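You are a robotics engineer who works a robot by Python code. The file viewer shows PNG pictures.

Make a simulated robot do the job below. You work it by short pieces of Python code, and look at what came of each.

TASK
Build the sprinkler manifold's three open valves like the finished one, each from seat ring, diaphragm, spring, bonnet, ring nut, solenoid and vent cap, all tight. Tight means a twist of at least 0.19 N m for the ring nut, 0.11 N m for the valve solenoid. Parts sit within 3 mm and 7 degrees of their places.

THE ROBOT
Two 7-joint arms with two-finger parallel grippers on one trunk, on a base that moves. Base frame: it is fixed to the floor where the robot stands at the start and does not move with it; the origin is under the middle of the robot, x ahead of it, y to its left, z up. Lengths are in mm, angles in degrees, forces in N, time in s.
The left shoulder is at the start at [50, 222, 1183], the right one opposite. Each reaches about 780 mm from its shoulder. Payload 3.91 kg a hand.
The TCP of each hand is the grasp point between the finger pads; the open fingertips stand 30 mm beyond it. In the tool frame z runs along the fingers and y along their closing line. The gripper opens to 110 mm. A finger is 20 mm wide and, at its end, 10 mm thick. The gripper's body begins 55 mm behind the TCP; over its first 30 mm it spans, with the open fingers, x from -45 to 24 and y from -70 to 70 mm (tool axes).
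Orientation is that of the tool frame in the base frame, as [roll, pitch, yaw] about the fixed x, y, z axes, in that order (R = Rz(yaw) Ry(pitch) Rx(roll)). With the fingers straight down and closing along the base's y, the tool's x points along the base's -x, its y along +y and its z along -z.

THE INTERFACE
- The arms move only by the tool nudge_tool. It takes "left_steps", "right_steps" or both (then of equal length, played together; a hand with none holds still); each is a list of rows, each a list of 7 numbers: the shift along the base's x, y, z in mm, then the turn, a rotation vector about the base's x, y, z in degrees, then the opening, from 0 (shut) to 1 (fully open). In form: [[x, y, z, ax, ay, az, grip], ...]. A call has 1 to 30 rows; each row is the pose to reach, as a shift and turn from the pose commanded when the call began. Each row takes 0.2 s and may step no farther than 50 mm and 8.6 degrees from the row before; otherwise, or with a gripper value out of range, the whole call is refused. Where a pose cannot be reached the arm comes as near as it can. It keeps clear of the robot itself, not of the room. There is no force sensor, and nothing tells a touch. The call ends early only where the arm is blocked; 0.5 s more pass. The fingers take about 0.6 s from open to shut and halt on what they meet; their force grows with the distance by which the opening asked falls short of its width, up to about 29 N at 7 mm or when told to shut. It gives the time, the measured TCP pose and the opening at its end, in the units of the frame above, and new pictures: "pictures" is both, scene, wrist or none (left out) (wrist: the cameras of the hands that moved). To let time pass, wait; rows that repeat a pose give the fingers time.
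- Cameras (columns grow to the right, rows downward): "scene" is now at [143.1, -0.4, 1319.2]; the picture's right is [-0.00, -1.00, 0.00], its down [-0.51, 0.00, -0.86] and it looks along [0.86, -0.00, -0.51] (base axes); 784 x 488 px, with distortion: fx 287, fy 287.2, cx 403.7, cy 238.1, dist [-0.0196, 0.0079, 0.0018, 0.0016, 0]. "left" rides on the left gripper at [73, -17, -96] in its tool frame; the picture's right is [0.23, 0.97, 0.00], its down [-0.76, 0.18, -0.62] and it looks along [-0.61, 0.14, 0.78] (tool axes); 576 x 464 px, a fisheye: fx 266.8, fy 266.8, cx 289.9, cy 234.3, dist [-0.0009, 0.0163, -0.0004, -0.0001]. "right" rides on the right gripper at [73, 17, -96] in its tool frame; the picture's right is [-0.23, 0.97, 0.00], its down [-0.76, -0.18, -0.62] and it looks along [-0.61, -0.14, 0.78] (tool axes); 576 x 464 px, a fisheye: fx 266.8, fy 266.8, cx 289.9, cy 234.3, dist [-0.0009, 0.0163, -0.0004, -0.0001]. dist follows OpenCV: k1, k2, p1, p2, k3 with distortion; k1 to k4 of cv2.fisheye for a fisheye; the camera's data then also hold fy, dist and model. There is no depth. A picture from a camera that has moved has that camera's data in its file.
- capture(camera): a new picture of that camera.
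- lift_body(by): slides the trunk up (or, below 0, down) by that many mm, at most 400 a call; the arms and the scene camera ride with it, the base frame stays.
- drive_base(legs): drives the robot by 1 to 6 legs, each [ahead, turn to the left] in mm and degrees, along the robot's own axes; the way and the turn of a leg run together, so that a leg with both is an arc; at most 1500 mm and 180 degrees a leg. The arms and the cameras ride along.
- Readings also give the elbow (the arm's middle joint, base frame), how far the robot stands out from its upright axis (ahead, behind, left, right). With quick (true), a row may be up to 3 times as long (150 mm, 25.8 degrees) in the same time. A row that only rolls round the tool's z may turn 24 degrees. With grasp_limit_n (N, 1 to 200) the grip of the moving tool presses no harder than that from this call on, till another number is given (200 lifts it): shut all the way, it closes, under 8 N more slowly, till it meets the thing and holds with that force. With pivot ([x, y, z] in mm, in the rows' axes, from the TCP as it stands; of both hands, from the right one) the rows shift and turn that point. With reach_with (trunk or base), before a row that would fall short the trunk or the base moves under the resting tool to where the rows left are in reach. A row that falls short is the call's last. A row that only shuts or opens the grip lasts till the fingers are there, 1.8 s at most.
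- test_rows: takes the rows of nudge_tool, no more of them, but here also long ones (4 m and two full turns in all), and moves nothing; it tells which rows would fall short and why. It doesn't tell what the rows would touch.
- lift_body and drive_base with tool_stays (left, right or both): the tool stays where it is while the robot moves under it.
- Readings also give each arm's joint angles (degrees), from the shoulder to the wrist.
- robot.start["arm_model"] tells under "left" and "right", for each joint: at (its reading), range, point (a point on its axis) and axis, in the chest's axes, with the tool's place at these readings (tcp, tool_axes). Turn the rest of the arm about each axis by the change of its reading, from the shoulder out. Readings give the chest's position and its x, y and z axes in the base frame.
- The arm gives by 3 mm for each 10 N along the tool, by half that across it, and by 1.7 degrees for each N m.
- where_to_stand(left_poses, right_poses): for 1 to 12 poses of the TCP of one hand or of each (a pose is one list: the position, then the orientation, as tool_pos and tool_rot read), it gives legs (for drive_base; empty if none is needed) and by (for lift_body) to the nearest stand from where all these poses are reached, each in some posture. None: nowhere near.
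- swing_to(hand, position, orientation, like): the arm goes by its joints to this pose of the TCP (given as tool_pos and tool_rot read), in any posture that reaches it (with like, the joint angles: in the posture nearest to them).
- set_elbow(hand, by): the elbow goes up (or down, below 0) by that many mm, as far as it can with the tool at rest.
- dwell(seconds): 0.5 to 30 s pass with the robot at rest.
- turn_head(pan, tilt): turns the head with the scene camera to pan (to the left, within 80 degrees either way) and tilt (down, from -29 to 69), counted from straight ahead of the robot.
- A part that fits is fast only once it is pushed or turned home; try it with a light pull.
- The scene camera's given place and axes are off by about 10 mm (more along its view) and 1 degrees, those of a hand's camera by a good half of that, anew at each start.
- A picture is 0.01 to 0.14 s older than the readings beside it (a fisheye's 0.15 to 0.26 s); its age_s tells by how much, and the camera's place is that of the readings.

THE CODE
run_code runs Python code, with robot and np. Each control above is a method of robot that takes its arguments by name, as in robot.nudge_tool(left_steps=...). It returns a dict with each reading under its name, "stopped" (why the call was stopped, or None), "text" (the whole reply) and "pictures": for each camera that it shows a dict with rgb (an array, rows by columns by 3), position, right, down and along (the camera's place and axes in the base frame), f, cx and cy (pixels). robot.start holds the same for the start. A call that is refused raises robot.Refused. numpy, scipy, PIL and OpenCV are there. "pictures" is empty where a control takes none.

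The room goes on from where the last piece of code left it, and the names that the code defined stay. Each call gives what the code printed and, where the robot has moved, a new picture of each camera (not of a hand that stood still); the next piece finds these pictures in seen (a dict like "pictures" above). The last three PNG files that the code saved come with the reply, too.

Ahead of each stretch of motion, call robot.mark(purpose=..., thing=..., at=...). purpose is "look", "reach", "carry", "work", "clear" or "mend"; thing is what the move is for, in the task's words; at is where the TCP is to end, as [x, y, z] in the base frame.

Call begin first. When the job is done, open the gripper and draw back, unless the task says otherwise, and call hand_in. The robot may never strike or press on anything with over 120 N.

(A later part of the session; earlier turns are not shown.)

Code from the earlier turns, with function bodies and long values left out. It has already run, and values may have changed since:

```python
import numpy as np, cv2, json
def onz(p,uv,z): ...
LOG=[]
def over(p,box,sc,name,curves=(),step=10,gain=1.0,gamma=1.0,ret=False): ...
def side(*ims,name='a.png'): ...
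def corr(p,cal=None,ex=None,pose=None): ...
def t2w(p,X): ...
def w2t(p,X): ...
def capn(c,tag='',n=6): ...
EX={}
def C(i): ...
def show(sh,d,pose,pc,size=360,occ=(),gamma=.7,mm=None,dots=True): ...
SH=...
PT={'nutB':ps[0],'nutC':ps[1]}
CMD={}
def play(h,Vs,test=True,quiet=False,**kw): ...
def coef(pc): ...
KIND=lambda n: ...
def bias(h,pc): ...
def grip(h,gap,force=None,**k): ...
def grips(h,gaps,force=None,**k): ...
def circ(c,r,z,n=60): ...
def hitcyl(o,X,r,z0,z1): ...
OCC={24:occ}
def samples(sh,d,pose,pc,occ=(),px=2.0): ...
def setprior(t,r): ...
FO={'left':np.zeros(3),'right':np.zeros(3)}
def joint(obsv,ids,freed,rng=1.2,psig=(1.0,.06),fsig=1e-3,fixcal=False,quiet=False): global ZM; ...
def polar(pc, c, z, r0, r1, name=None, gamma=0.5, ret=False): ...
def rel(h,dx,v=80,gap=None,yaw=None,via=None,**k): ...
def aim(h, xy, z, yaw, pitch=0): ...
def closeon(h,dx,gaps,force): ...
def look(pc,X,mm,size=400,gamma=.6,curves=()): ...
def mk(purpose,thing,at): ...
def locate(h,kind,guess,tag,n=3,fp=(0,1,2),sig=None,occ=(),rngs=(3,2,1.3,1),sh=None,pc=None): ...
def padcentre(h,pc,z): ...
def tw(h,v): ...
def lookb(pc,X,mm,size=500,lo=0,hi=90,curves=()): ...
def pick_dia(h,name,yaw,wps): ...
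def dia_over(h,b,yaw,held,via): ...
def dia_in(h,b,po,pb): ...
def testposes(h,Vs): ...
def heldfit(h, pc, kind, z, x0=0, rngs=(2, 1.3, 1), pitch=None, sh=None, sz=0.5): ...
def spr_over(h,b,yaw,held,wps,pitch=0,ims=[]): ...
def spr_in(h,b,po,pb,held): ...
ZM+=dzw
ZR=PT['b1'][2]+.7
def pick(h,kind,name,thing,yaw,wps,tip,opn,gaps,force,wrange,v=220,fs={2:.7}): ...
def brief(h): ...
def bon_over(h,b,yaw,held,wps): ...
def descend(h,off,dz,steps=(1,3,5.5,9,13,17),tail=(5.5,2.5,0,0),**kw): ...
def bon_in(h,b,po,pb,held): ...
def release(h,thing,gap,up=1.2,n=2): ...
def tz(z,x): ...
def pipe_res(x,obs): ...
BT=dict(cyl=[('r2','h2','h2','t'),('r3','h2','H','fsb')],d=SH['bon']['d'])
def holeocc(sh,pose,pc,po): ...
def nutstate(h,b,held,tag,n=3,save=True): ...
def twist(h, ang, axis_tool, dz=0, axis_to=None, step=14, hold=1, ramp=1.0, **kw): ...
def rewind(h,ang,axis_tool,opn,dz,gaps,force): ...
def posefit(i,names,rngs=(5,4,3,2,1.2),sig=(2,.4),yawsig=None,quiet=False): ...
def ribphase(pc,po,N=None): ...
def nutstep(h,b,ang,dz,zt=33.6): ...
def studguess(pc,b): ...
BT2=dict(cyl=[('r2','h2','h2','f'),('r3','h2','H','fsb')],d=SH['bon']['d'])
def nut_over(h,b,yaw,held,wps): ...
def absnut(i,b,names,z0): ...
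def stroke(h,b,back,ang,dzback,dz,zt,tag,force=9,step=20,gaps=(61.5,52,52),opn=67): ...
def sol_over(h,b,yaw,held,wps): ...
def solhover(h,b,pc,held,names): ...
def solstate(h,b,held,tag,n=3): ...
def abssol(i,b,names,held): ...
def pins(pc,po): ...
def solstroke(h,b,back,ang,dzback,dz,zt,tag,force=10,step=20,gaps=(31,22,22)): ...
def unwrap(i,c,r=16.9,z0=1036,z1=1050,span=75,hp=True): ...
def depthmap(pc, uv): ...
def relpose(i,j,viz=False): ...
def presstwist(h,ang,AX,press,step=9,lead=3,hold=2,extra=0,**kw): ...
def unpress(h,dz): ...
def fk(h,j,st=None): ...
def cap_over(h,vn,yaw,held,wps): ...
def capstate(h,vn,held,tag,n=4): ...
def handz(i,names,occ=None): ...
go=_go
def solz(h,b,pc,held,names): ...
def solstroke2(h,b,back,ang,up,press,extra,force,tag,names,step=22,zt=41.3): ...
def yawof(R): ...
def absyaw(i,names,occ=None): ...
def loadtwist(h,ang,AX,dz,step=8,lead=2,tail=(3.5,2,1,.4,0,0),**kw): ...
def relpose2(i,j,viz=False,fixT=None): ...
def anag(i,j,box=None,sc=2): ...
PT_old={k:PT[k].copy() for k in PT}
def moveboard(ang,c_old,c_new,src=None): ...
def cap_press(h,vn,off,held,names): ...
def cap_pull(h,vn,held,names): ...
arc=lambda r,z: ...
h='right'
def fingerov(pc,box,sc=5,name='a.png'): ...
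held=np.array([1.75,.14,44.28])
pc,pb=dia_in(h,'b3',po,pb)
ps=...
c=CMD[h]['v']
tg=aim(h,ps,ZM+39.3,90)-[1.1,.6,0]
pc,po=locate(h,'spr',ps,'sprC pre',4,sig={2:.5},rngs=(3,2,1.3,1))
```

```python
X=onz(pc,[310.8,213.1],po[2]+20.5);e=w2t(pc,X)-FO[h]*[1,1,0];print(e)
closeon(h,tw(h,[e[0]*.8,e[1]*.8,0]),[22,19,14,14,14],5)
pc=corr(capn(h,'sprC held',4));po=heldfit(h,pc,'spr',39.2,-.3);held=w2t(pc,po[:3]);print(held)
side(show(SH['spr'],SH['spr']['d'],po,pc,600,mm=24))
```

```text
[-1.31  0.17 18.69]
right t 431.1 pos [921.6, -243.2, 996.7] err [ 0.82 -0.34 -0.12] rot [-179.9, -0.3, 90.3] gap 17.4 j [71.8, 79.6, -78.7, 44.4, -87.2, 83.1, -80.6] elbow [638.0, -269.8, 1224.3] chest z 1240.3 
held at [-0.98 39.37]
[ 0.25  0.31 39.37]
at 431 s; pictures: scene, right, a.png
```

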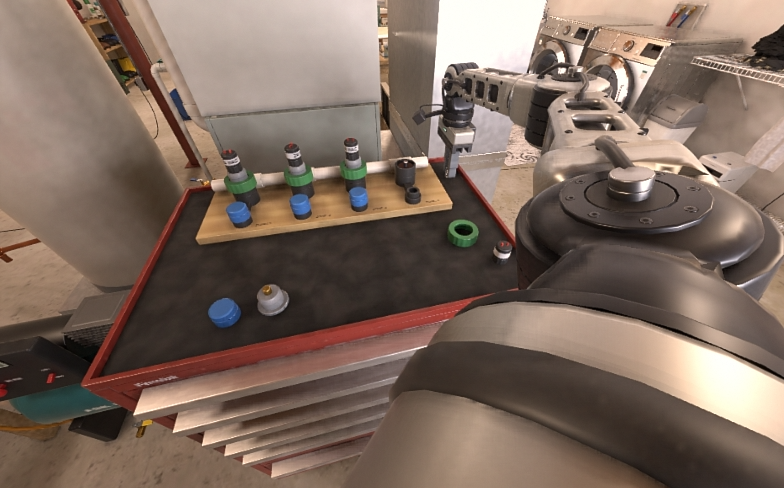

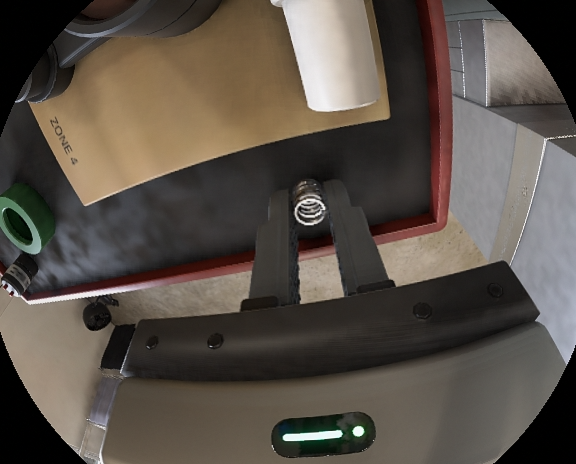

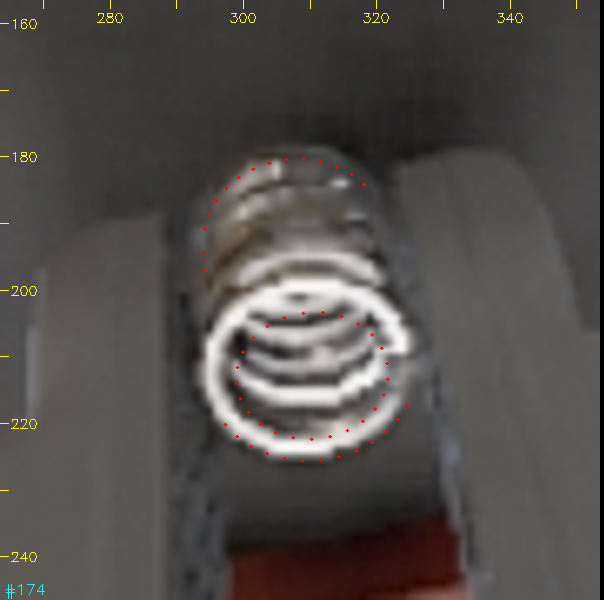

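```python
FO['right'][1]=0.08
X=onz(pc,[309.5,211.3],t2w(pc,[0,0,39.3-20.5])[2]);held=np.r_[w2t(pc,X)[:2],39.3];print(held)
c=CMD[h]['v']
PT['b3'][:2]=[889.2,-121.0]
pc,po,pb=spr_over(h,'b3',90,held,[(c[0],c[1]+1,1090,90,14,0,110)])
```

```text
[ 1.08  0.02 39.3 ]
right t 434.2 pos [890.3, -121.8, 1078.4] err [1.12 0.28 0.85] rot [-179.9, 0.2, 90.1] gap 17.4 j [81.8, 78.2, -74.2, 67.4, -94.6, 96.7, -56.2] elbow [643.0, -267.6, 1237.6] chest z 1241.5 
held at [-0.25 39.37]
#175 b3 at [ 890.56 -119.75 1022.3 ] in pads [ 0.66  0.39 55.79] n 137/152 mad 0.13
offset [  0.35   0.86 -16.43]
at 434 s; pictures: scene, right, a.png
```

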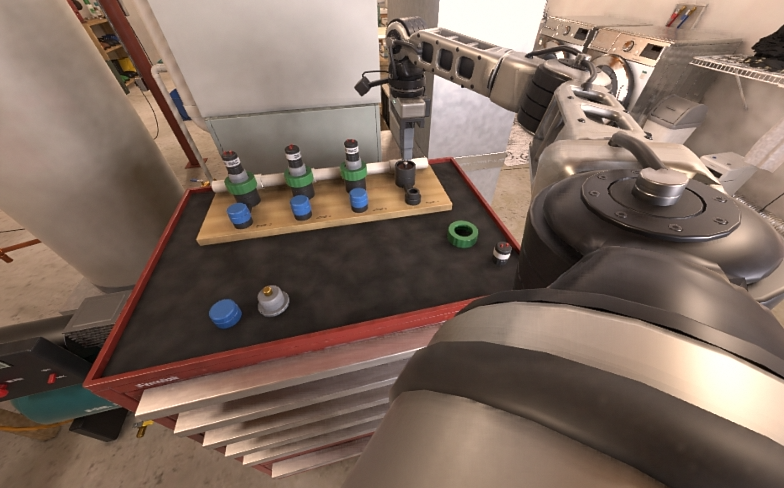

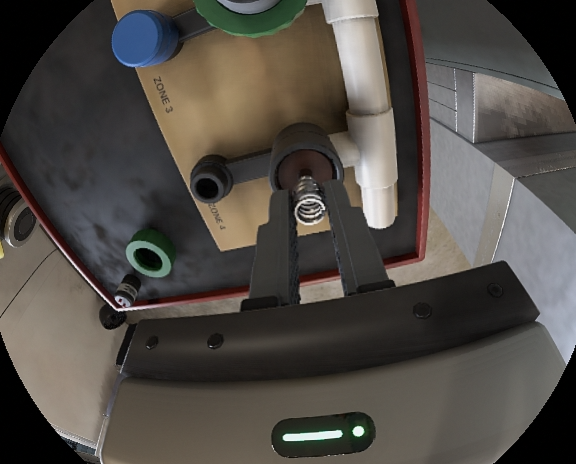

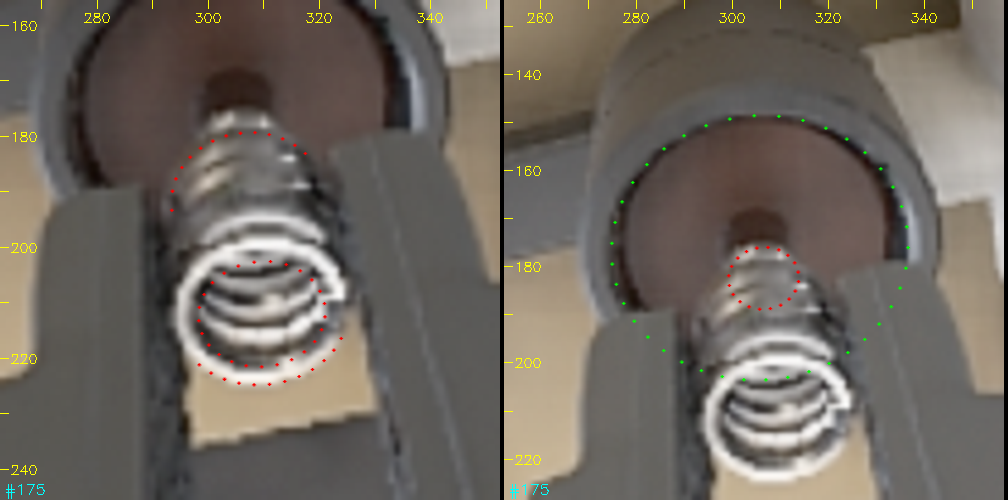

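```python
pb2=pb.copy();pb2[0]-=.65;pb2[1]-=.15
off=pb2[:3]-po[:3];dz=off[2]-6+1.0;c0=CMD[h]['v'].copy()
play(h,[c0+np.r_[off[:2]*a,z,0,0,0] for a,z in((.5,-1),(.9,-3),(1,-5.5),(1,-9),(1,-13),(1,dz+4),(1,dz),(1,dz))])
pc=corr(capn(h,'spr in',3));po=heldfit(h,pc,'spr',held[2],held[0]-FO[h][0],rngs=(1.3,1),sz=.5)
pc,pb=locate(h,'body',pb,'b3 spr in',pc=pc,sig={2:1},occ=[(po,9,po[2],po[2]+22)]);off=pb[:3]-po[:3];print('offset',off)
im=look(pc,pb[:3],30,600,curves=[circ(pb,5.8,pb[2]+15.3,20)]);side(im)
assert np.hypot(*off[:2])<2 and off[2]>3.5
c0=CMD[h]['v'].copy();mk('clear','spring',c0[:3]+[0,0,35])
play(h,[c0+np.r_[0,0,z,0,dg,0] for z,dg in((0,8),(0,12),(3,12),(12,12),(26,12),(36,12),(38,12))],grasp_limit_n=200)
pc,pb=locate(h,'body',pb,'b3 spr done',3,sig={2:1},occ=[(pb,9,1018,1040)],rngs=(4,3,2,1.3,1))
side(im,look(pc,pb[:3]+[0,0,5],30,600,curves=[circ(pb,5.8,pb[2]+15.3,20)]),look(C(51),PT_old['b1'][:3]+[0,0,5],30,600,curves=[circ(PT_old['b1'],5.8,ZR+15.3,20)]))
```

```text
right t 436.0 pos [890.6, -121.6, 1056.8] err [ 1.71 -0.24  0.68] rot [-179.9, 0.3, 90.1] gap 17.4 j [79.1, 78.6, -75.0, 67.8, -93.7, 93.3, -55.9] elbow [641.4, -265.6, 1233.6] chest z 1241.6 
held at [ 0.42 39.42]
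#176 b3 spr in at [ 890.73 -120.43 1022.53] in pads [-0.14  0.63 34.26] n 133/162 mad 0.13
offset [ 0.64 -0.55  5.15]
right t 438.0 pos [891.0, -121.0, 1094.2] err [2.11 0.36 0.08] rot [-179.9, 0.3, 90.1] gap 26.5 j [83.3, 77.7, -72.5, 66.9, -95.8, 99.6, -56.3] elbow [643.3, -259.5, 1238.2] chest z 1241.5 
#177 b3 spr done at [ 891.37 -120.34 1023.25] in pads [ 0.05  0.48 70.65] n 170/208 mad 0.13
at 438 s; pictures: scene, right, a.png
```

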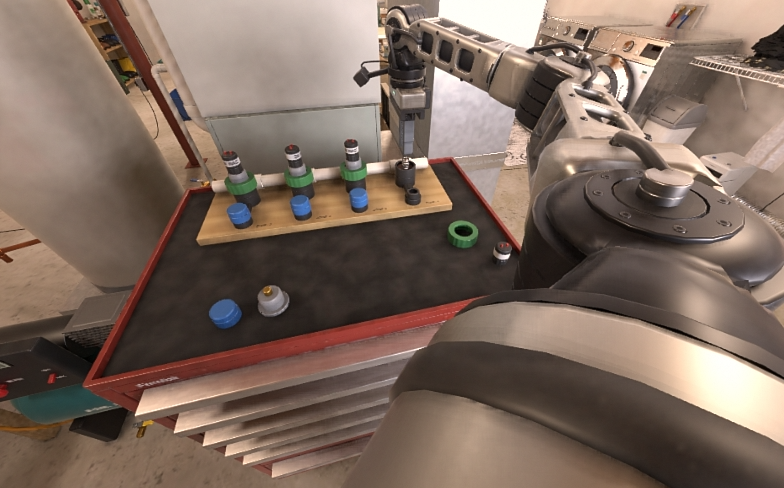

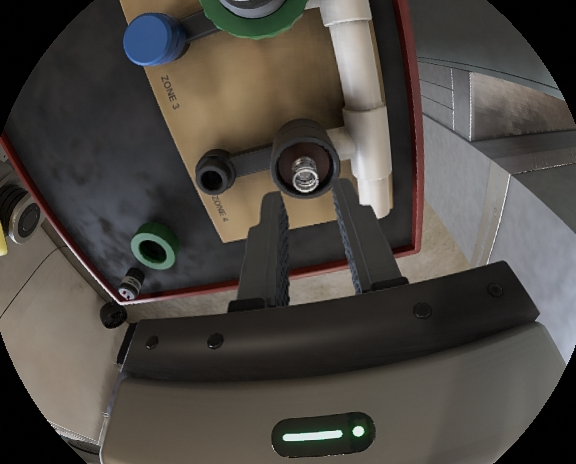

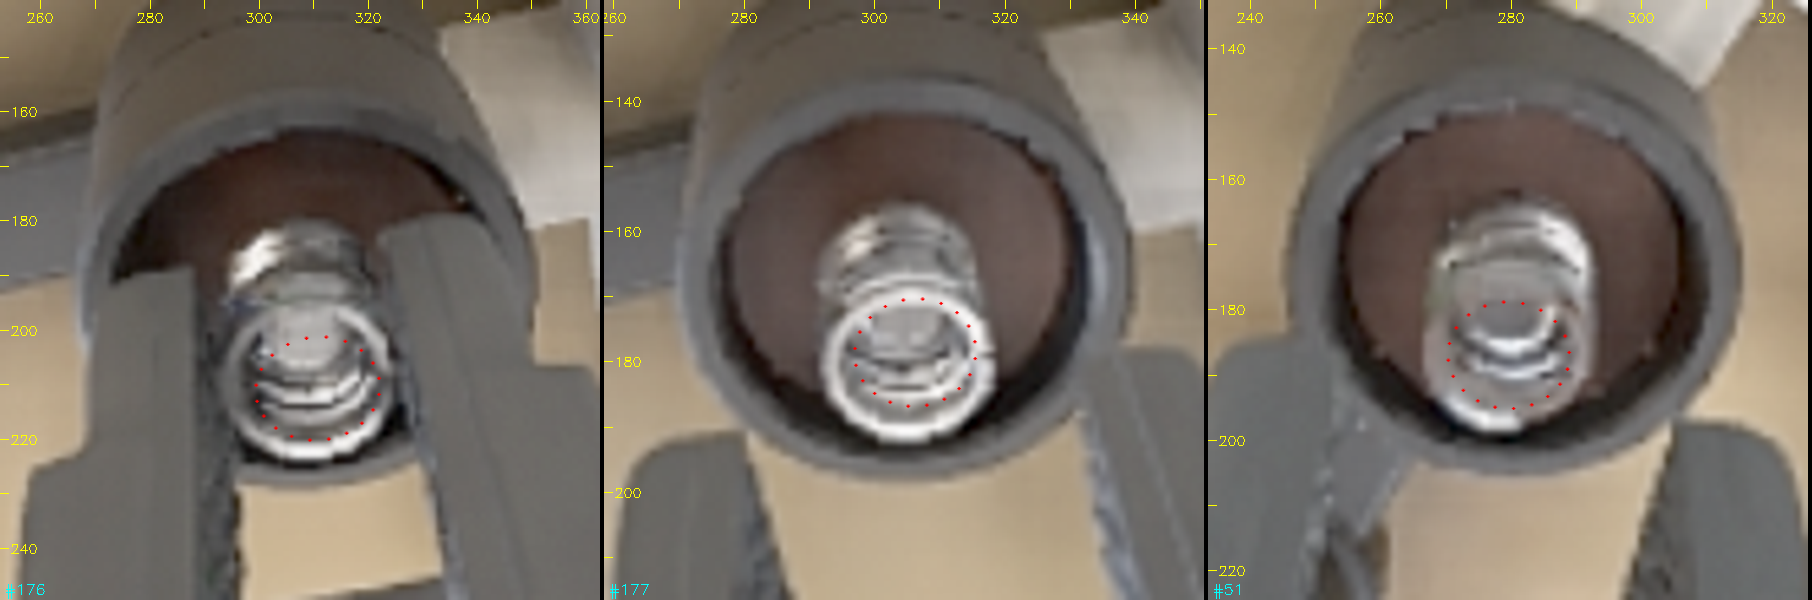

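```python
held=pick(h,'bon','bonA','bonnet',90,[(810,-80,1100,90,36)],13.5,44,[40,36.5,29.5,29.5,29.5],7,(31,35.5))
print(held)
```

```text
right t 441.5 pos [609.2, 151.6, 1000.9] err [ 1.55 -0.7  -0.12] rot [179.9, -0.1, 90.2] gap 44.4 j [78.8, 50.6, -84.9, 113.4, -98.0, 89.5, 17.8] elbow [676.4, -125.9, 1196.4] chest z 1234.1 
#178 bonA pre at [608.37 154.06 957.83] in pads [ 0.94 -1.06 43.  ] n 243/276 mad 0.13
right t 443.3 pos [609.3, 154.1, 1000.1] err [ 2.39  1.15 -0.92] rot [179.9, -0.1, 90.2] gap 33.1 j [78.8, 50.3, -84.9, 113.3, -98.0, 89.6, 17.9] elbow [678.5, -125.9, 1195.6] chest z 1234.1 
#179 bonA held at [608.9  154.57 957.4 ] in pads [-0.35  0.03 42.87] n 213/244 mad 0.13
[ 0.89  0.11 42.87]
at 443 s; pictures: scene, right, a.png
```

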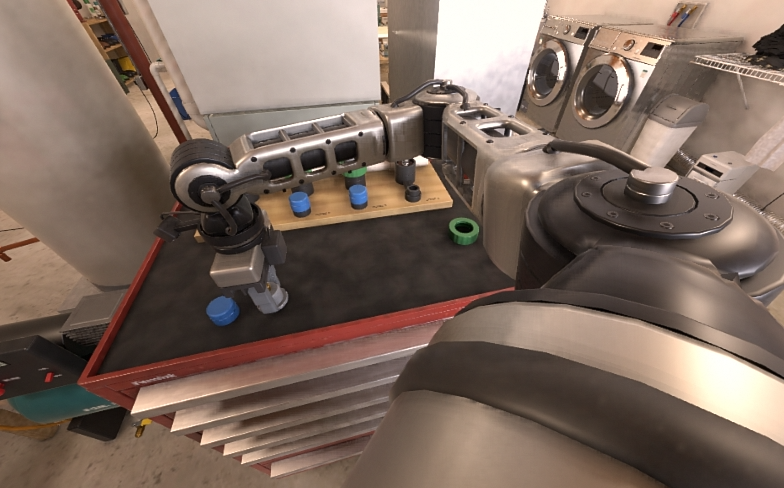

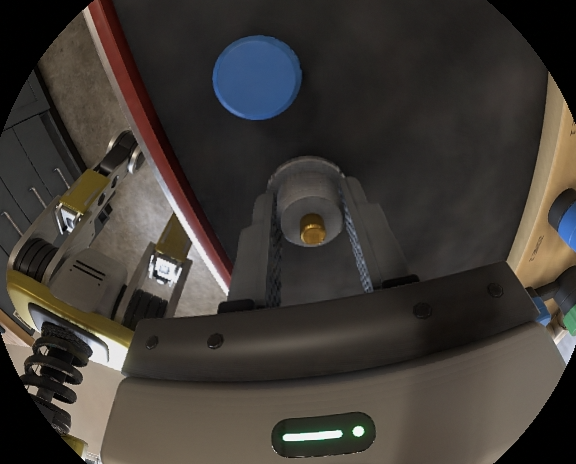

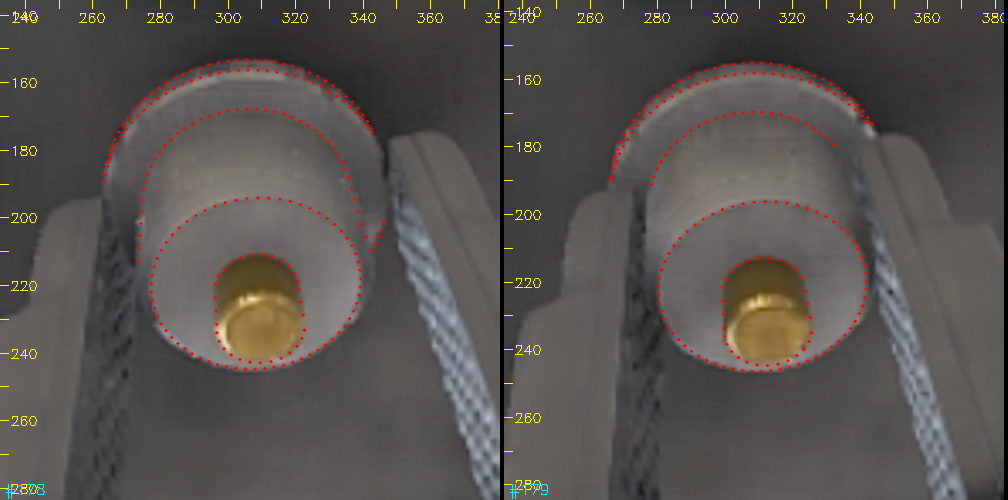

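```python
c=CMD[h]['v']
pc,po,pb=bon_over(h,'b3',90,held,[(c[0]+3,c[1]-3,1065,90,29.5,0,130),(800,-80,1112,90,29.5)])
```

```text
right t 447.5 pos [890.1, -121.7, 1087.6] err [1.01 0.19 1.28] rot [179.9, -0.1, 90.2] gap 33.1 j [81.9, 78.1, -71.7, 67.3, -95.5, 98.8, -56.3] elbow [642.8, -265.6, 1232.3] chest z 1239.2 
#180 bon over b3 at [ 890.41 -120.73 1043.91] in pads [-0.46 -0.03 43.06] n 212/244 mad 0.25
#180 b3 at [ 891.03 -120.27 1023.3 ] in pads [-0.04  0.54 63.67] n 108/122 mad 0.13
offset [  0.62   0.45 -20.61]
at 448 s; pictures: scene, right, a.png
```

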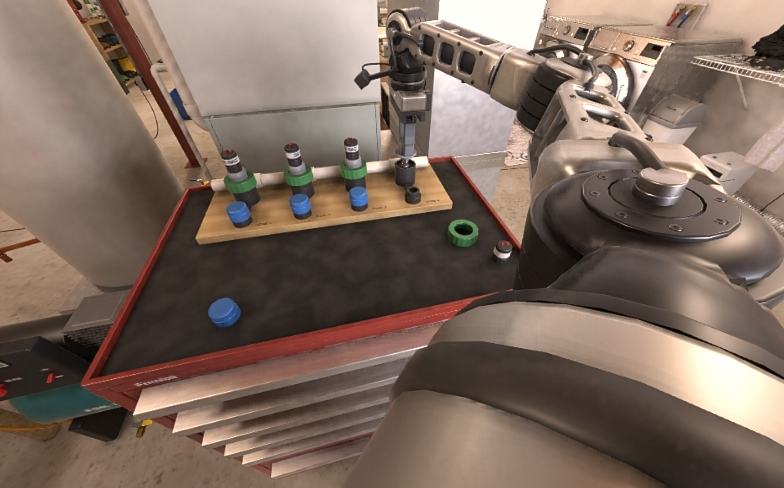

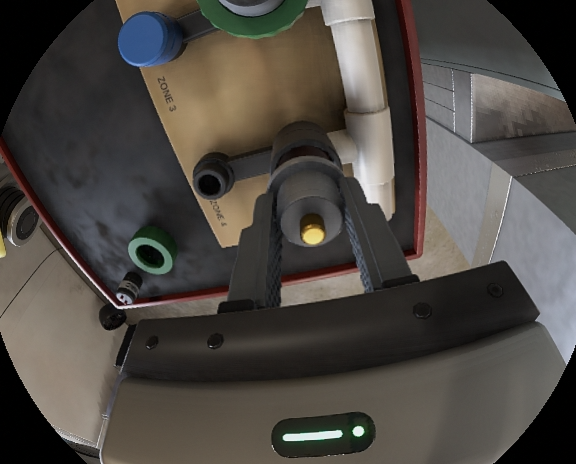

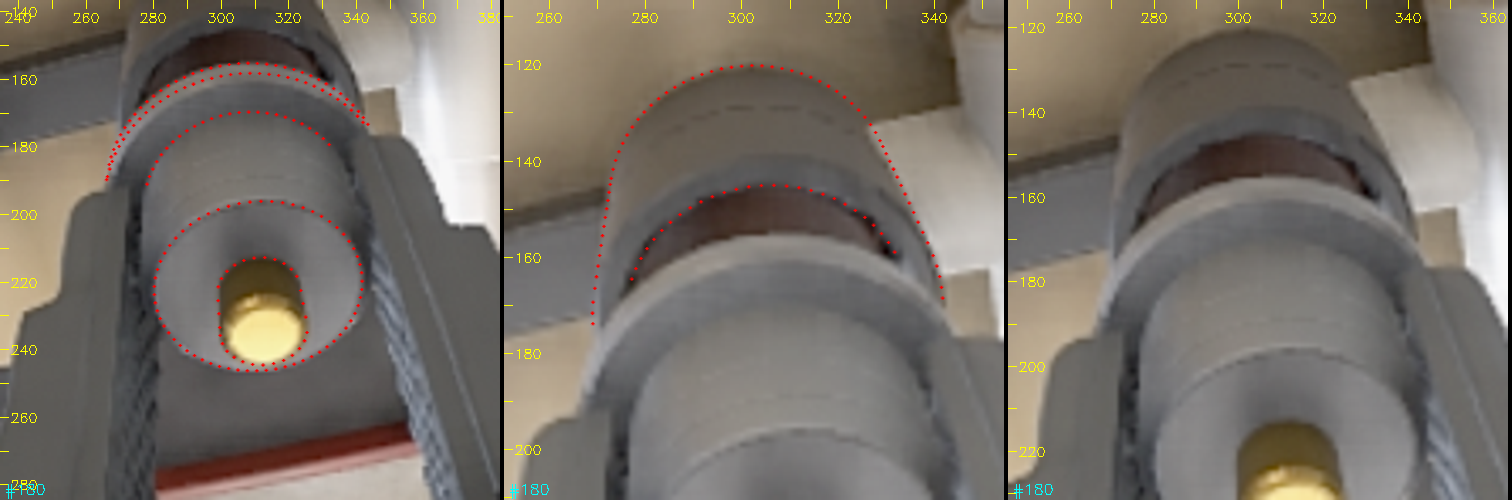

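```python
held=w2t(pc,po[:3])
pc,po,pb=bon_in(h,'b3',po,pb,held)
i=[p['i'] for p in LOG if p['cam']=='right'][-1]
T=handz(i,['v3','cap2','nut2','nutC','solC'],[(PT['b2'],17.5,1030,1092)]);print('bonnet origin',T[2]-w2t(pc,po[:3])[2],CMD[h]['v'])
```

```text
right t 449.6 pos [891.4, -122.1, 1063.3] err [ 1.69 -0.67  3.69] rot [179.8, -0.1, 90.2] gap 33.1 j [78.6, 78.3, -72.7, 67.4, -94.4, 94.6, -56.3] elbow [642.0, -264.8, 1233.7] chest z 1238.6 
#181 bon in b3 at [ 891.74 -120.81 1019.99] in pads [-0.38 -0.03 42.82] n 198/244 mad 0.25
#181 b3 at [ 891.2  -120.5  1024.61] in pads [-0.06 -0.56 38.21] n 82/90 mad 0.13
offset [-0.54  0.31  4.61]
#181 hand by picture [ 890.65 -121.87 1062.1 ]
bonnet origin 1019.28341087398 [ 889.71 -121.43 1059.61   90.     29.5     0.  ]
at 450 s; pictures: scene, right, a.png
```

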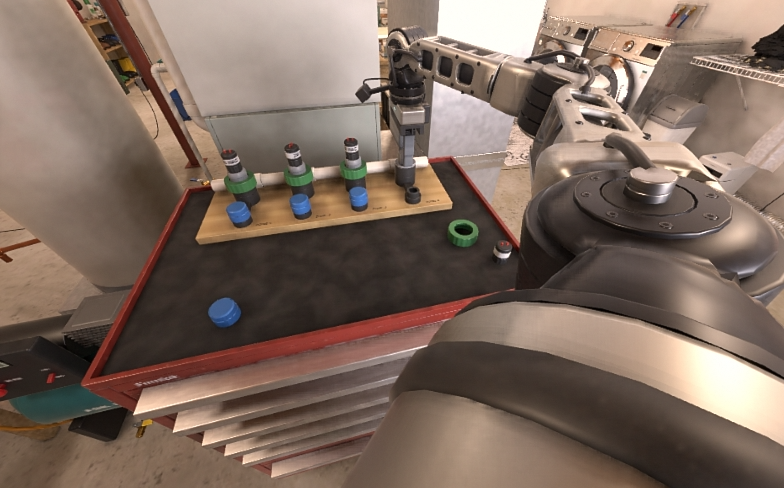

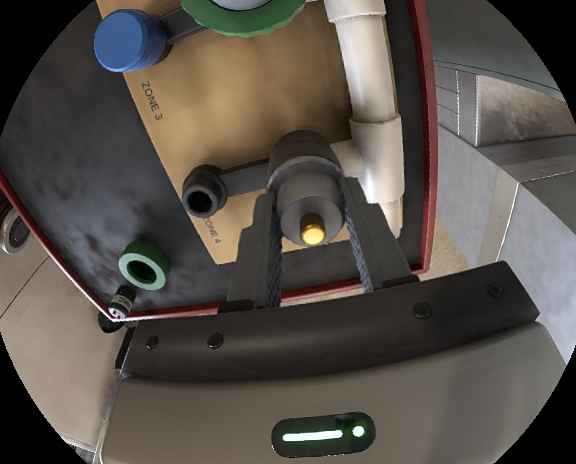

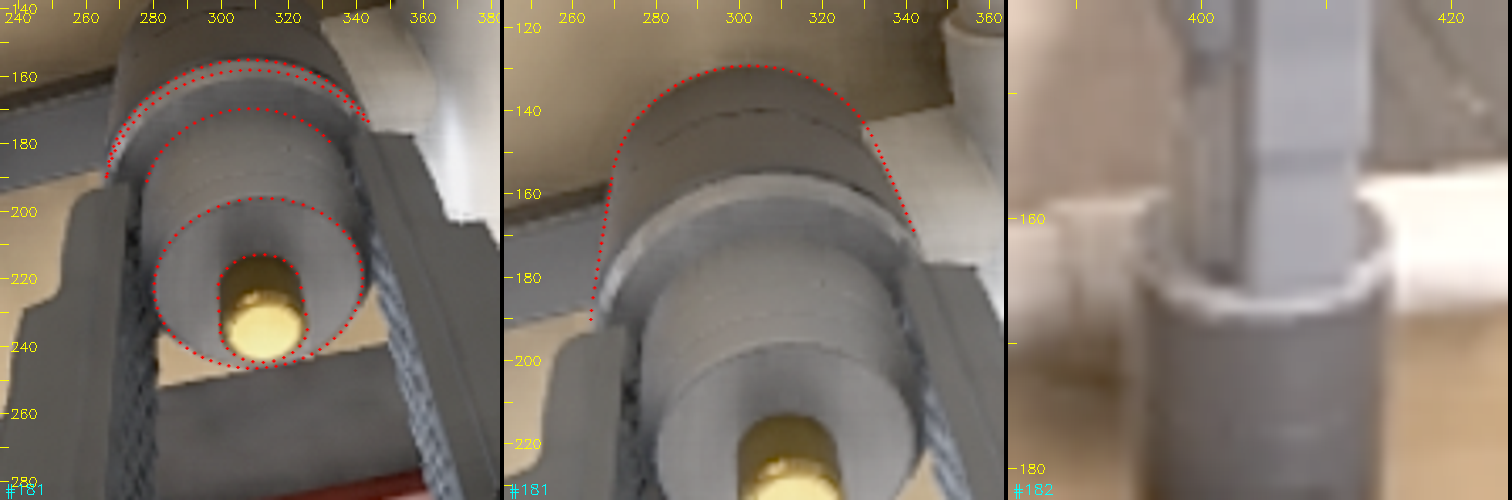

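```python
release(h,'bonnet',46,up=2.2,n=2)
c=CMD[h]['v']
held=pick(h,'nut','nutC','ring nut',196,[(c[0],c[1],1104,92,54,0,120),(770,-172,1085,160,70)],3.8,70,[65,61,52,52,52],8,(55,59.8))
print(held)
```

```text
right t 454.3 pos [700.2, -194.5, 992.2] err [0.73 1.96 0.88] rot [-179.9, 0.0, -164.1] gap 70.1 j [76.2, 115.6, -93.2, 118.7, -92.3, 73.4, -147.2] elbow [503.3, -389.6, 1265.4] chest z 1238.6 
#183 nutC pre at [ 697.93 -195.08  957.27] in pads [ 1.41  0.49 34.23] n 282/345 mad 0.37
right t 455.8 pos [701.1, -195.1, 991.6] err [2.67 1.3  0.28] rot [-179.9, 0.1, -164.1] gap 58.4 j [76.1, 115.7, -93.2, 118.9, -92.4, 73.3, -147.1] elbow [504.8, -389.7, 1264.3] chest z 1238.6 
#184 nutC held at [ 697.47 -195.62  956.82] in pads [ 2.51  0.38 34.85] n 103/317 mad 0.25
[ 3.74  0.46 34.85]
at 456 s; pictures: scene, right, a.png
```

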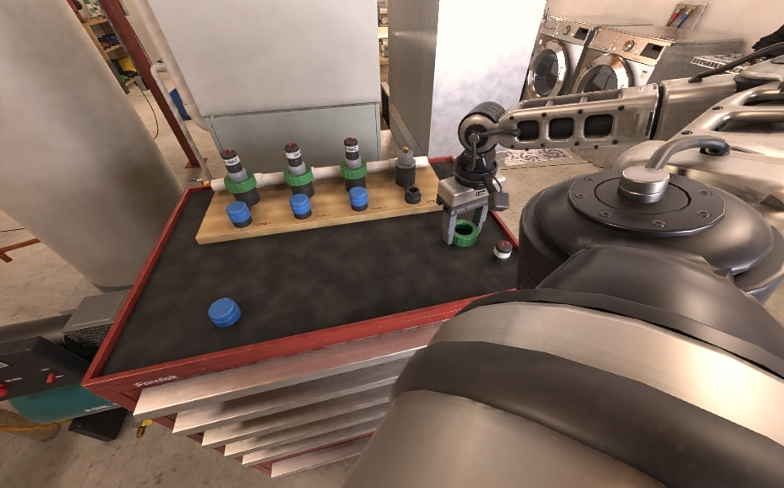

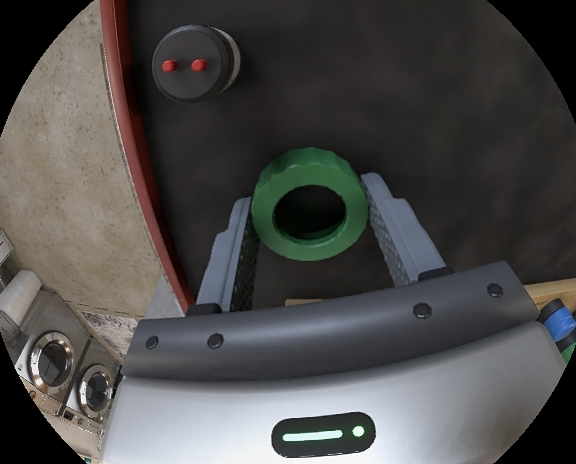

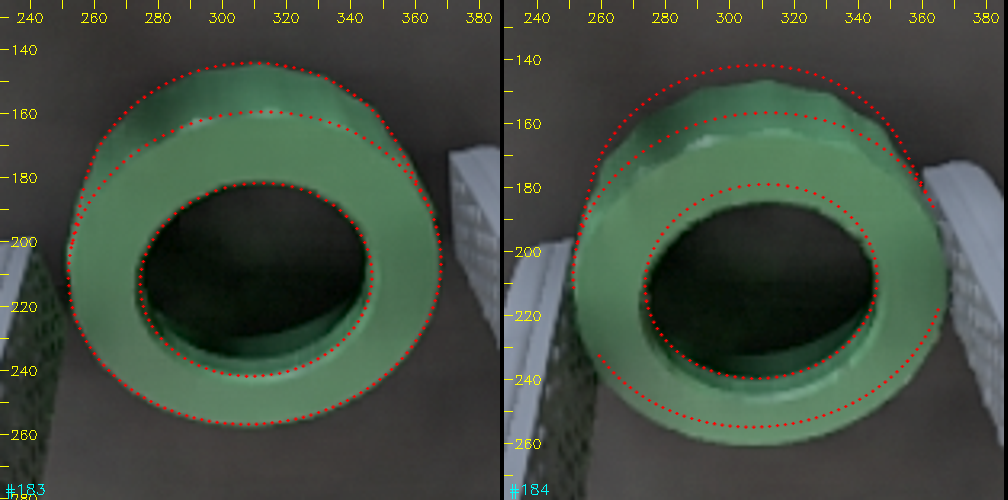

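```python
pc=C(184);_,po=locate(h,'nut',t2w(pc,[FO[h][0]-.3,FO[h][1],34.2]),'held',pc=pc,sig={2:.6},rngs=(3,2,1.3,1));held=w2t(pc,po[:3]);print(held)
assert np.abs(held[:2]-FO[h][:2]).max()<1.5
PT['b3'][:2]=[889.5,-120.9]
c=CMD[h]['v']
pc,po,pb=nut_over(h,'b3',198,held,[(c[0]+6,c[1]+2,1070,196,52,0,130),(835,-142,1118,198,52)])
```

```text
#184 held at [ 699.04 -195.5   959.34] in pads [ 0.96  0.06 32.32] n 260/319 mad 0.37
[ 2.2   0.14 32.32]
right t 459.1 pos [894.8, -119.8, 1073.6] err [ 3.17  0.56 -0.72] rot [179.9, 0.2, -162.2] gap 58.4 j [78.7, 77.7, -70.3, 66.7, -95.6, 96.8, -164.2] elbow [639.3, -260.2, 1231.1] chest z 1241.2 
#185 nut over b3 at [ 891.59 -120.21 1041.7 ] in pads [ 1.6   0.1  31.75] n 254/319 mad 0.37
#185 b3 at [ 889.01 -120.09 1019.49] in pads [ 4.09  0.96 53.96] n 57/78 mad 0.25
offset [ -2.58   0.12 -22.22]
at 459 s; pictures: scene, right, a.png
```

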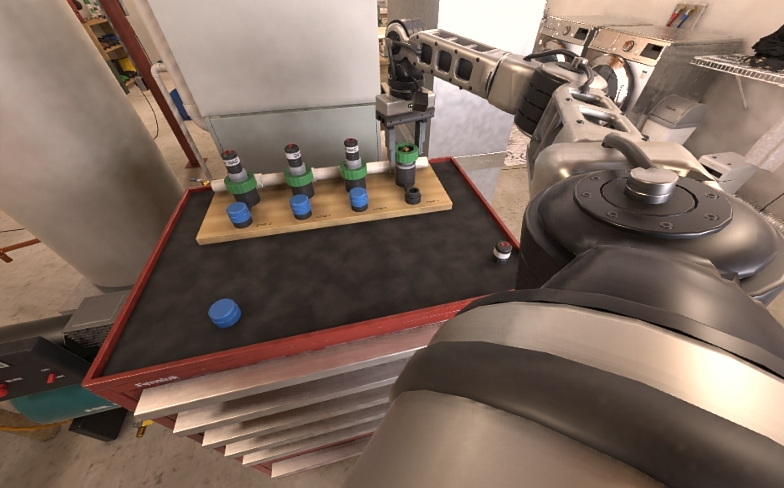

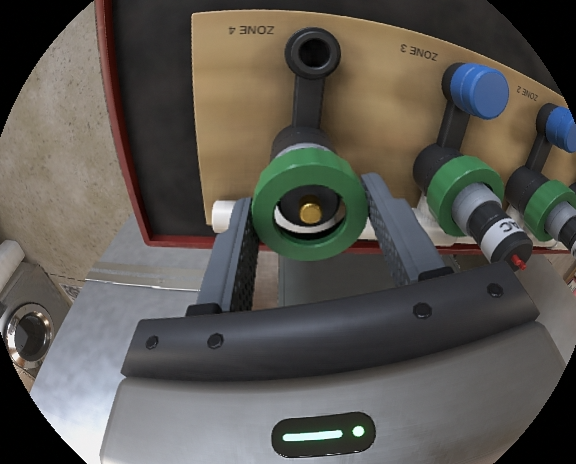

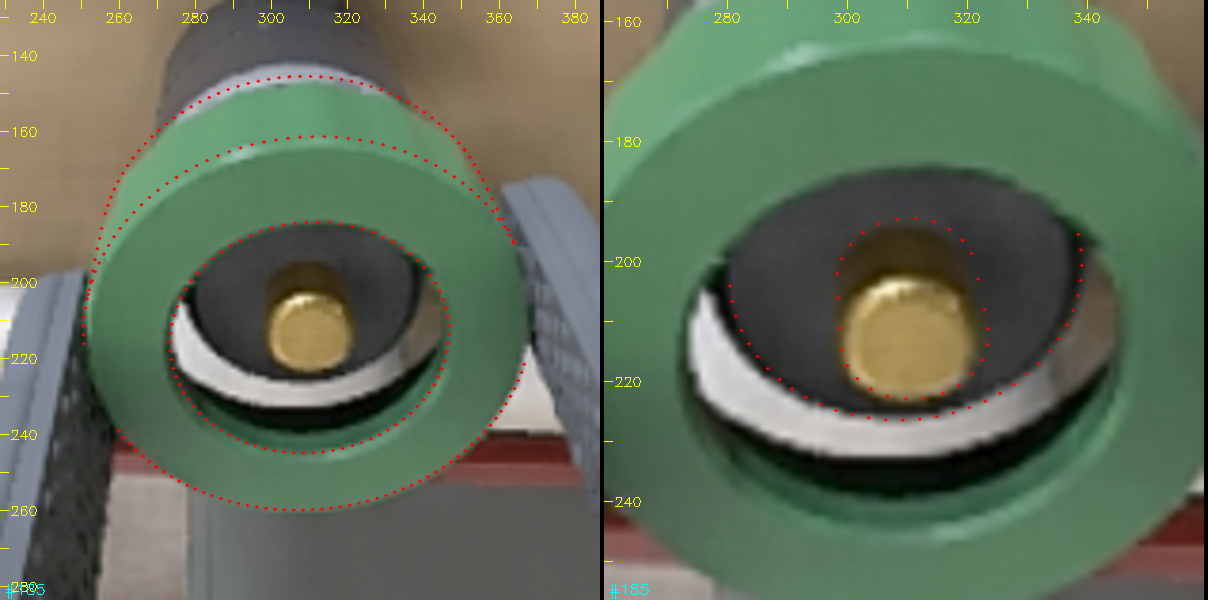

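```python
pc=C(185);g=t2w(pc,[FO[h][0]-.35,FO[h][1],34.0])
OCC[185]=[(PT['b1'],17.5,1030,1092),(PT['b2'],17.5,1030,1092),(g,29.3,g[2],g[2]+21)]
EX[185]=posefit(185,['v3','cap2','nut2','cap1','nut1','b3'],rngs=(4,3,2,1.2),sig=(3,.1));OCC[185]=[];pc=C(185);print(pc['T'])
_,po=locate(h,'nut',t2w(pc,[FO[h][0]-.35,FO[h][1],34.0]),'nut',pc=pc,rngs=(1.5,1.2,1),sig={2:.05},occ=[(PT['b3'],7,1050,1063)])
_,pb=locate(h,'bon',studguess(pc,'b3'),'bon',pc=pc,sig={2:.1},rngs=(2,1.3,1),sh=BT2);print('offset',pb[:3]-po[:3])
_,pbody=locate(h,'body',PT['b3'],'body',pc=pc,sig={2:.1},rngs=(2,1.3,1),occ=[(po,29.3,po[2],po[2]+21),(PT['b3'],24,1023,1029)]);print('offset',pbody[:3]-po[:3])
side(show(SH['nut'],SH['nut']['d'],po,pc,600),show(BT2,BT['d'],pb,pc,600,mm=24))
```

```text
185 [-1.95 -0.92  1.33 -0.01  0.02  0.12] {'v3': 0.31, 'cap2': 0.44, 'nut2': 0.49, 'cap1': 0.18, 'nut1': 0.4, 'b3': 0.36}
[ 892.31 -120.53 1074.8 ]
#185 nut at [ 891.85 -120.53 1040.86] in pads [-0.7  -0.   33.93] n 248/313 mad 0.37
#185 bon at [ 888.69 -120.86 1018.7 ] in pads [ 2.48  0.61 56.09] n 57/77 mad 0.25
offset [ -3.16  -0.33 -22.17]
#185 body at [ 889.94 -120.83 1022.74] in pads [ 1.26  0.26 52.05] n 50/72 mad 0.13
offset [ -1.91  -0.3  -18.12]
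at 459 s; pictures: a.png
```

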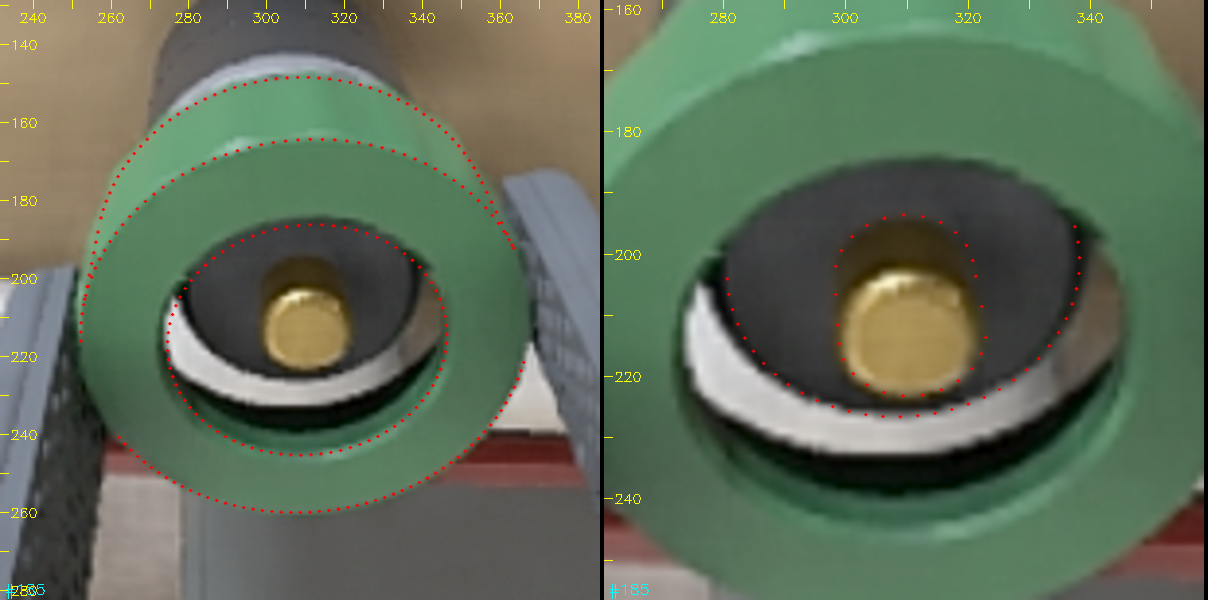

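```python
descend(h,np.array([-2.2,-.3]),-22.0,steps=(.7,2,4.5,8.5,13),tail=(5.5,2.5,0,0))
held=np.array([FO[h][0]-.45,FO[h][1],34.0])
pc,po,pb,im=nutstate(h,'b3',held,'nut set',4)
NB=['v3','cap2','nut2','cap1','nut1']
T=handz(pc['i'],NB,[(PT['b1'],17.5,1030,1092),(PT['b2'],17.5,1030,1092)]);print('nut bottom',T[2]-34,CMD[h]['v'],ribphase(pc,po,18))
side(over(pc,(235,135,385,285),4,None,gamma=.7,ret=True),over(C(85),(205,135,355,285),4,None,gamma=.7,ret=True))
```

```text
right t 461.0 pos [891.0, -120.7, 1054.1] err [ 1.57 -0.04  1.78] rot [179.8, 0.3, -162.1] gap 58.1 j [75.9, 78.3, -71.1, 67.6, -94.5, 93.3, -163.9] elbow [644.0, -266.3, 1227.0] chest z 1240.3 
#186 nut set at [ 889.77 -120.91 1020.59] in pads [ 0.15 -0.03 33.55] n 199/244 mad 0.25
#186 b3 at [ 890.09 -121.22 1018.43] in pads [-0.04 -0.43 35.71] n 117/124 mad 0.13
nut minus bonnet [-0.31  0.31  2.15] yaw lag -0.20
#186 hand by picture [ 891.61 -120.25 1053.78]
nut bottom 1019.7815666945642 [ 889.43 -120.66 1052.32  198.     52.      0.  ] (np.float64(8.9), np.float64(0.29))
at 461 s; pictures: scene, right, a.png
```

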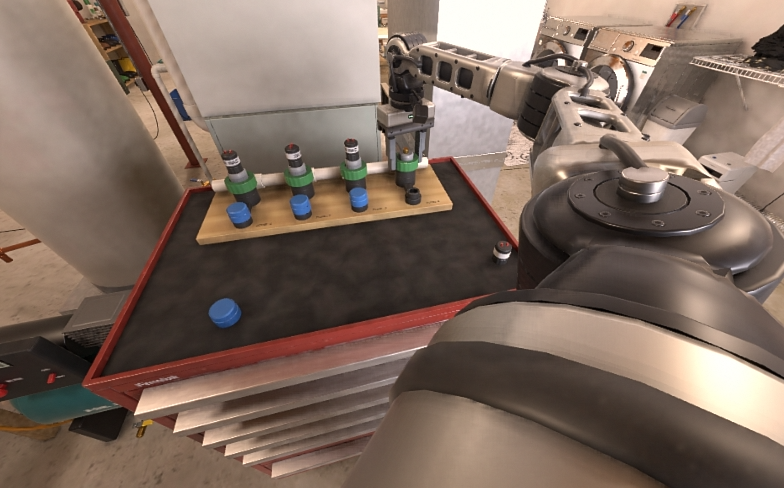

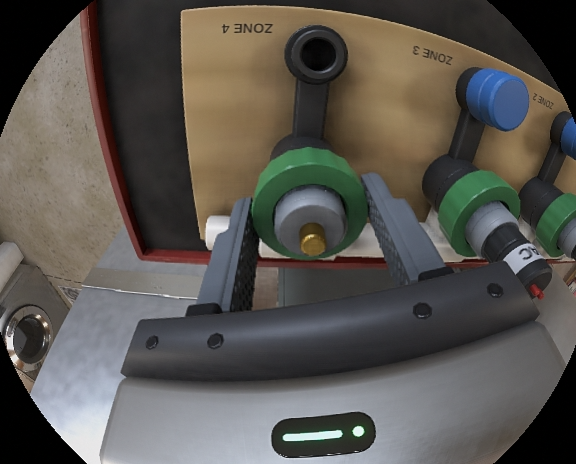

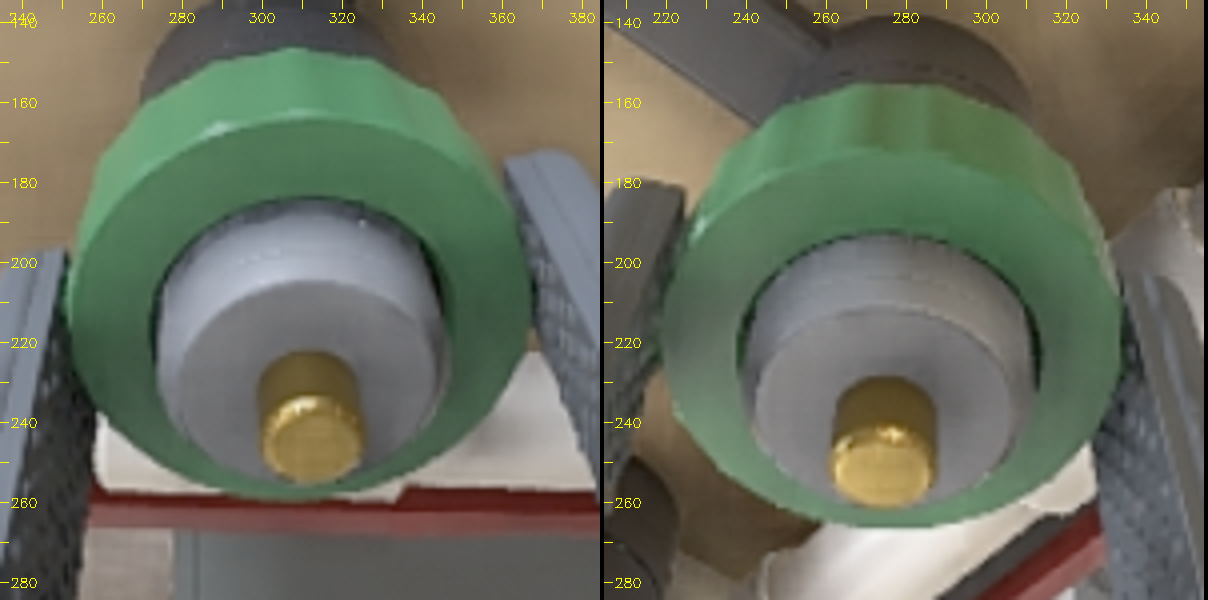

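```python
AX=np.array([1.15,.05])
def nutz(pc,zt): 
    T=handz(pc['i'],NB,[(PT['b1'],17.5,1030,1092),(PT['b2'],17.5,1030,1092)]);print('nut bottom %.2f'%(T[2]-zt))
mk('work','ring nut',CMD[h]['v'][:3]-[0,0,6])
twist(h,330,AX,dz=-2.1,step=18,hold=2,ramp=1.5)
pc,po,pb,im=nutstate(h,'b3',np.r_[AX,33.7],'nut 330',4);print(ribphase(pc,po,18),CMD[h]['v'])
side(im,over(pc,(235,135,385,285),4,None,gamma=.7,ret=True))
```

```text
right t 465.5 pos [890.8, -119.0, 1051.6] err [1.67 1.14 1.38] rot [-179.9, 0.1, -132.0] gap 58.2 j [68.1, 77.4, -61.5, 67.6, -97.1, 94.7, 165.9] elbow [643.0, -262.4, 1221.9] chest z 1242.3 
#187 nut 330 at [ 890.   -120.15 1018.39] in pads [ 0.17 -0.09 32.85] n 191/233 mad 0.25
#187 b3 at [ 890.31 -120.48 1018.09] in pads [ 0.22 -0.55 33.15] n 120/126 mad 0.25
nut minus bonnet [-0.31  0.34  0.29] yaw lag 0.00
(np.float64(9.8), np.float64(0.31)) [ 889.13 -120.14 1050.22 -132.     52.      0.  ]
at 466 s; pictures: scene, right, a.png
```

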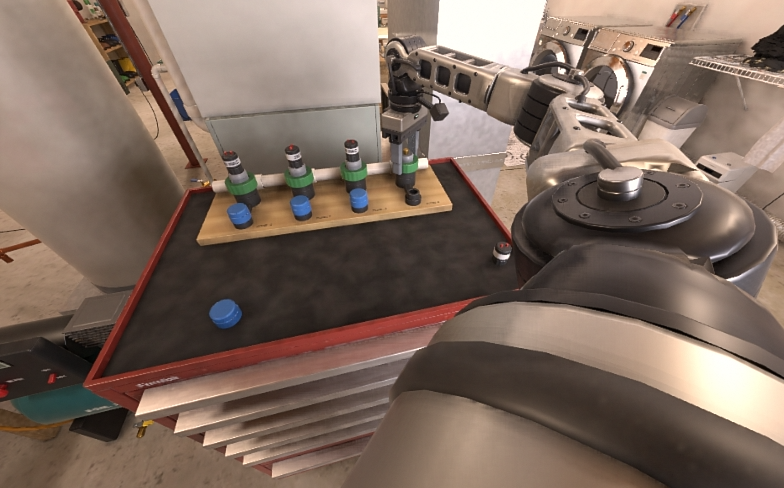

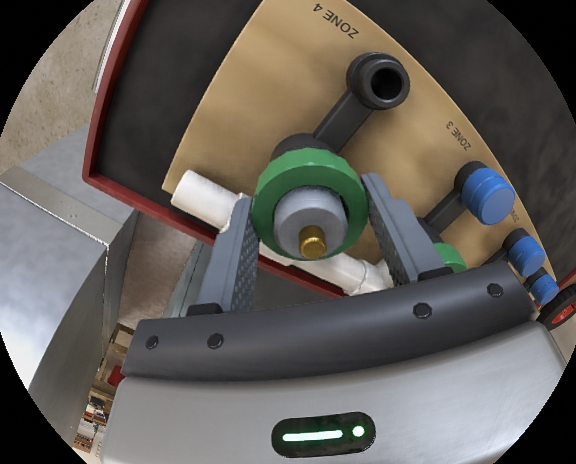

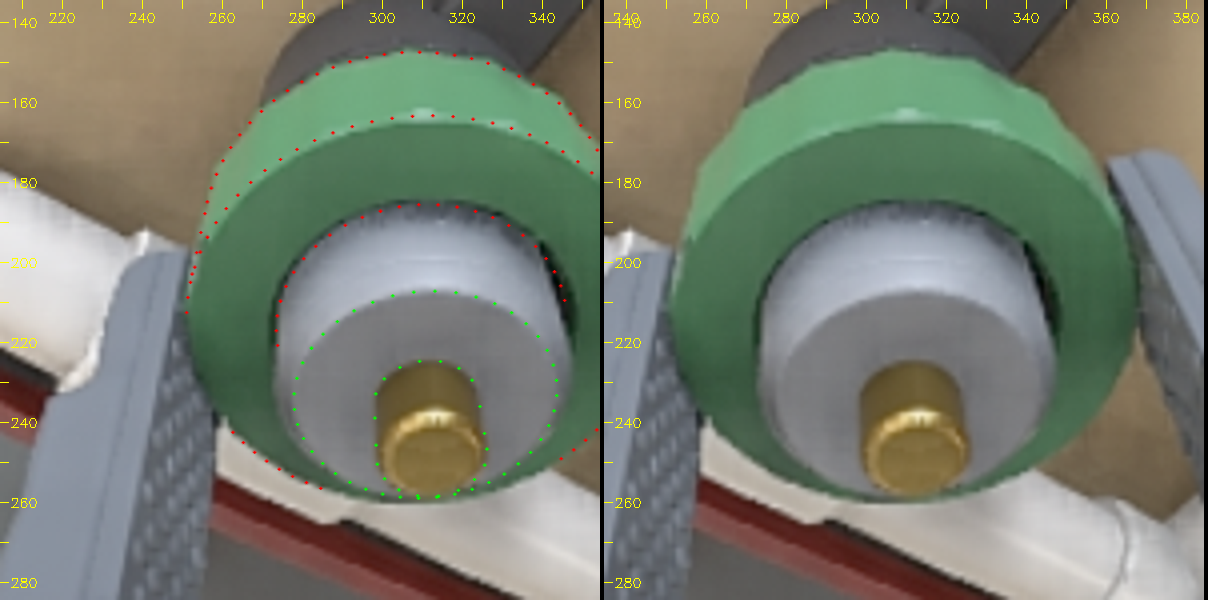

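```python
pc,po,im1=stroke(h,'b3',332,332,.7,-2.4,33.3,'nut 662',force=9,step=21)
pc,po,im2=stroke(h,'b3',332,332,.7,-2.5,33.3,'nut 994',force=9,step=21)
side(im1,im2);print(CMD[h]['v'])
```

```text
right t 471.7 pos [890.9, -119.9, 1053.8] err [1.48 0.72 2.88] rot [179.8, 0.3, -160.2] gap 57.7 j [69.0, 77.8, -62.8, 67.7, -96.4, 94.3, -166.0] elbow [640.4, -266.2, 1223.2] chest z 1242.8 
#188 regrip at [ 890.54 -120.02 1018.84] in pads [-1.02 -0.02 34.68] n 141/179 mad 0.13
right t 475.8 pos [891.0, -119.5, 1050.2] err [1.87 0.64 1.68] rot [180.0, 0.3, -132.3] gap 57.7 j [66.9, 77.5, -60.5, 67.7, -97.0, 94.4, 166.1] elbow [641.3, -265.4, 1220.1] chest z 1242.7 
#189 nut 662 at [ 890.47 -120.12 1016.9 ] in pads [-0.41 -0.14 33.2 ] n 179/217 mad 0.37
#189 b3 at [ 890.66 -120.57 1018.69] in pads [-0.22 -0.59 31.41] n 112/126 mad 0.25
nut minus bonnet [-0.2   0.45 -1.79] yaw lag -0.32
rib phase before, after (np.float64(-1.5), np.float64(0.2)) (np.float64(-2.6), np.float64(0.34))
right t 481.4 pos [890.7, -120.6, 1049.7] err [1.28 0.02 0.48] rot [179.8, 0.0, -159.7] gap 58.3 j [68.0, 77.6, -62.2, 67.5, -96.5, 94.1, -166.3] elbow [644.4, -263.7, 1221.0] chest z 1242.7 
#190 regrip at [ 890.33 -120.28 1017.39] in pads [-0.81 -0.05 31.74] n 145/181 mad 0.25
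right t 485.5 pos [890.7, -119.4, 1046.9] err [1.57 0.74 0.18] rot [180.0, 0.0, -132.2] gap 58.3 j [66.4, 77.4, -60.5, 67.7, -97.1, 94.1, 166.2] elbow [638.9, -262.8, 1220.0] chest z 1242.7 
#191 nut 994 at [ 890.25 -119.9  1015.1 ] in pads [-0.62 -0.1  31.75] n 176/225 mad 0.37
#191 b3 at [ 890.29 -120.53 1018.97] in pads [-0.18 -0.56 27.87] n 121/128 mad 0.13
nut minus bonnet [-0.04  0.63 -3.87] yaw lag -0.25
rib phase before, after (np.float64(5.3), np.float64(0.38)) (np.float64(5.0), np.float64(0.35))
[ 889.13 -120.14 1046.72 -132.     52.      0.  ]
at 486 s; pictures: scene, right, a.png
```

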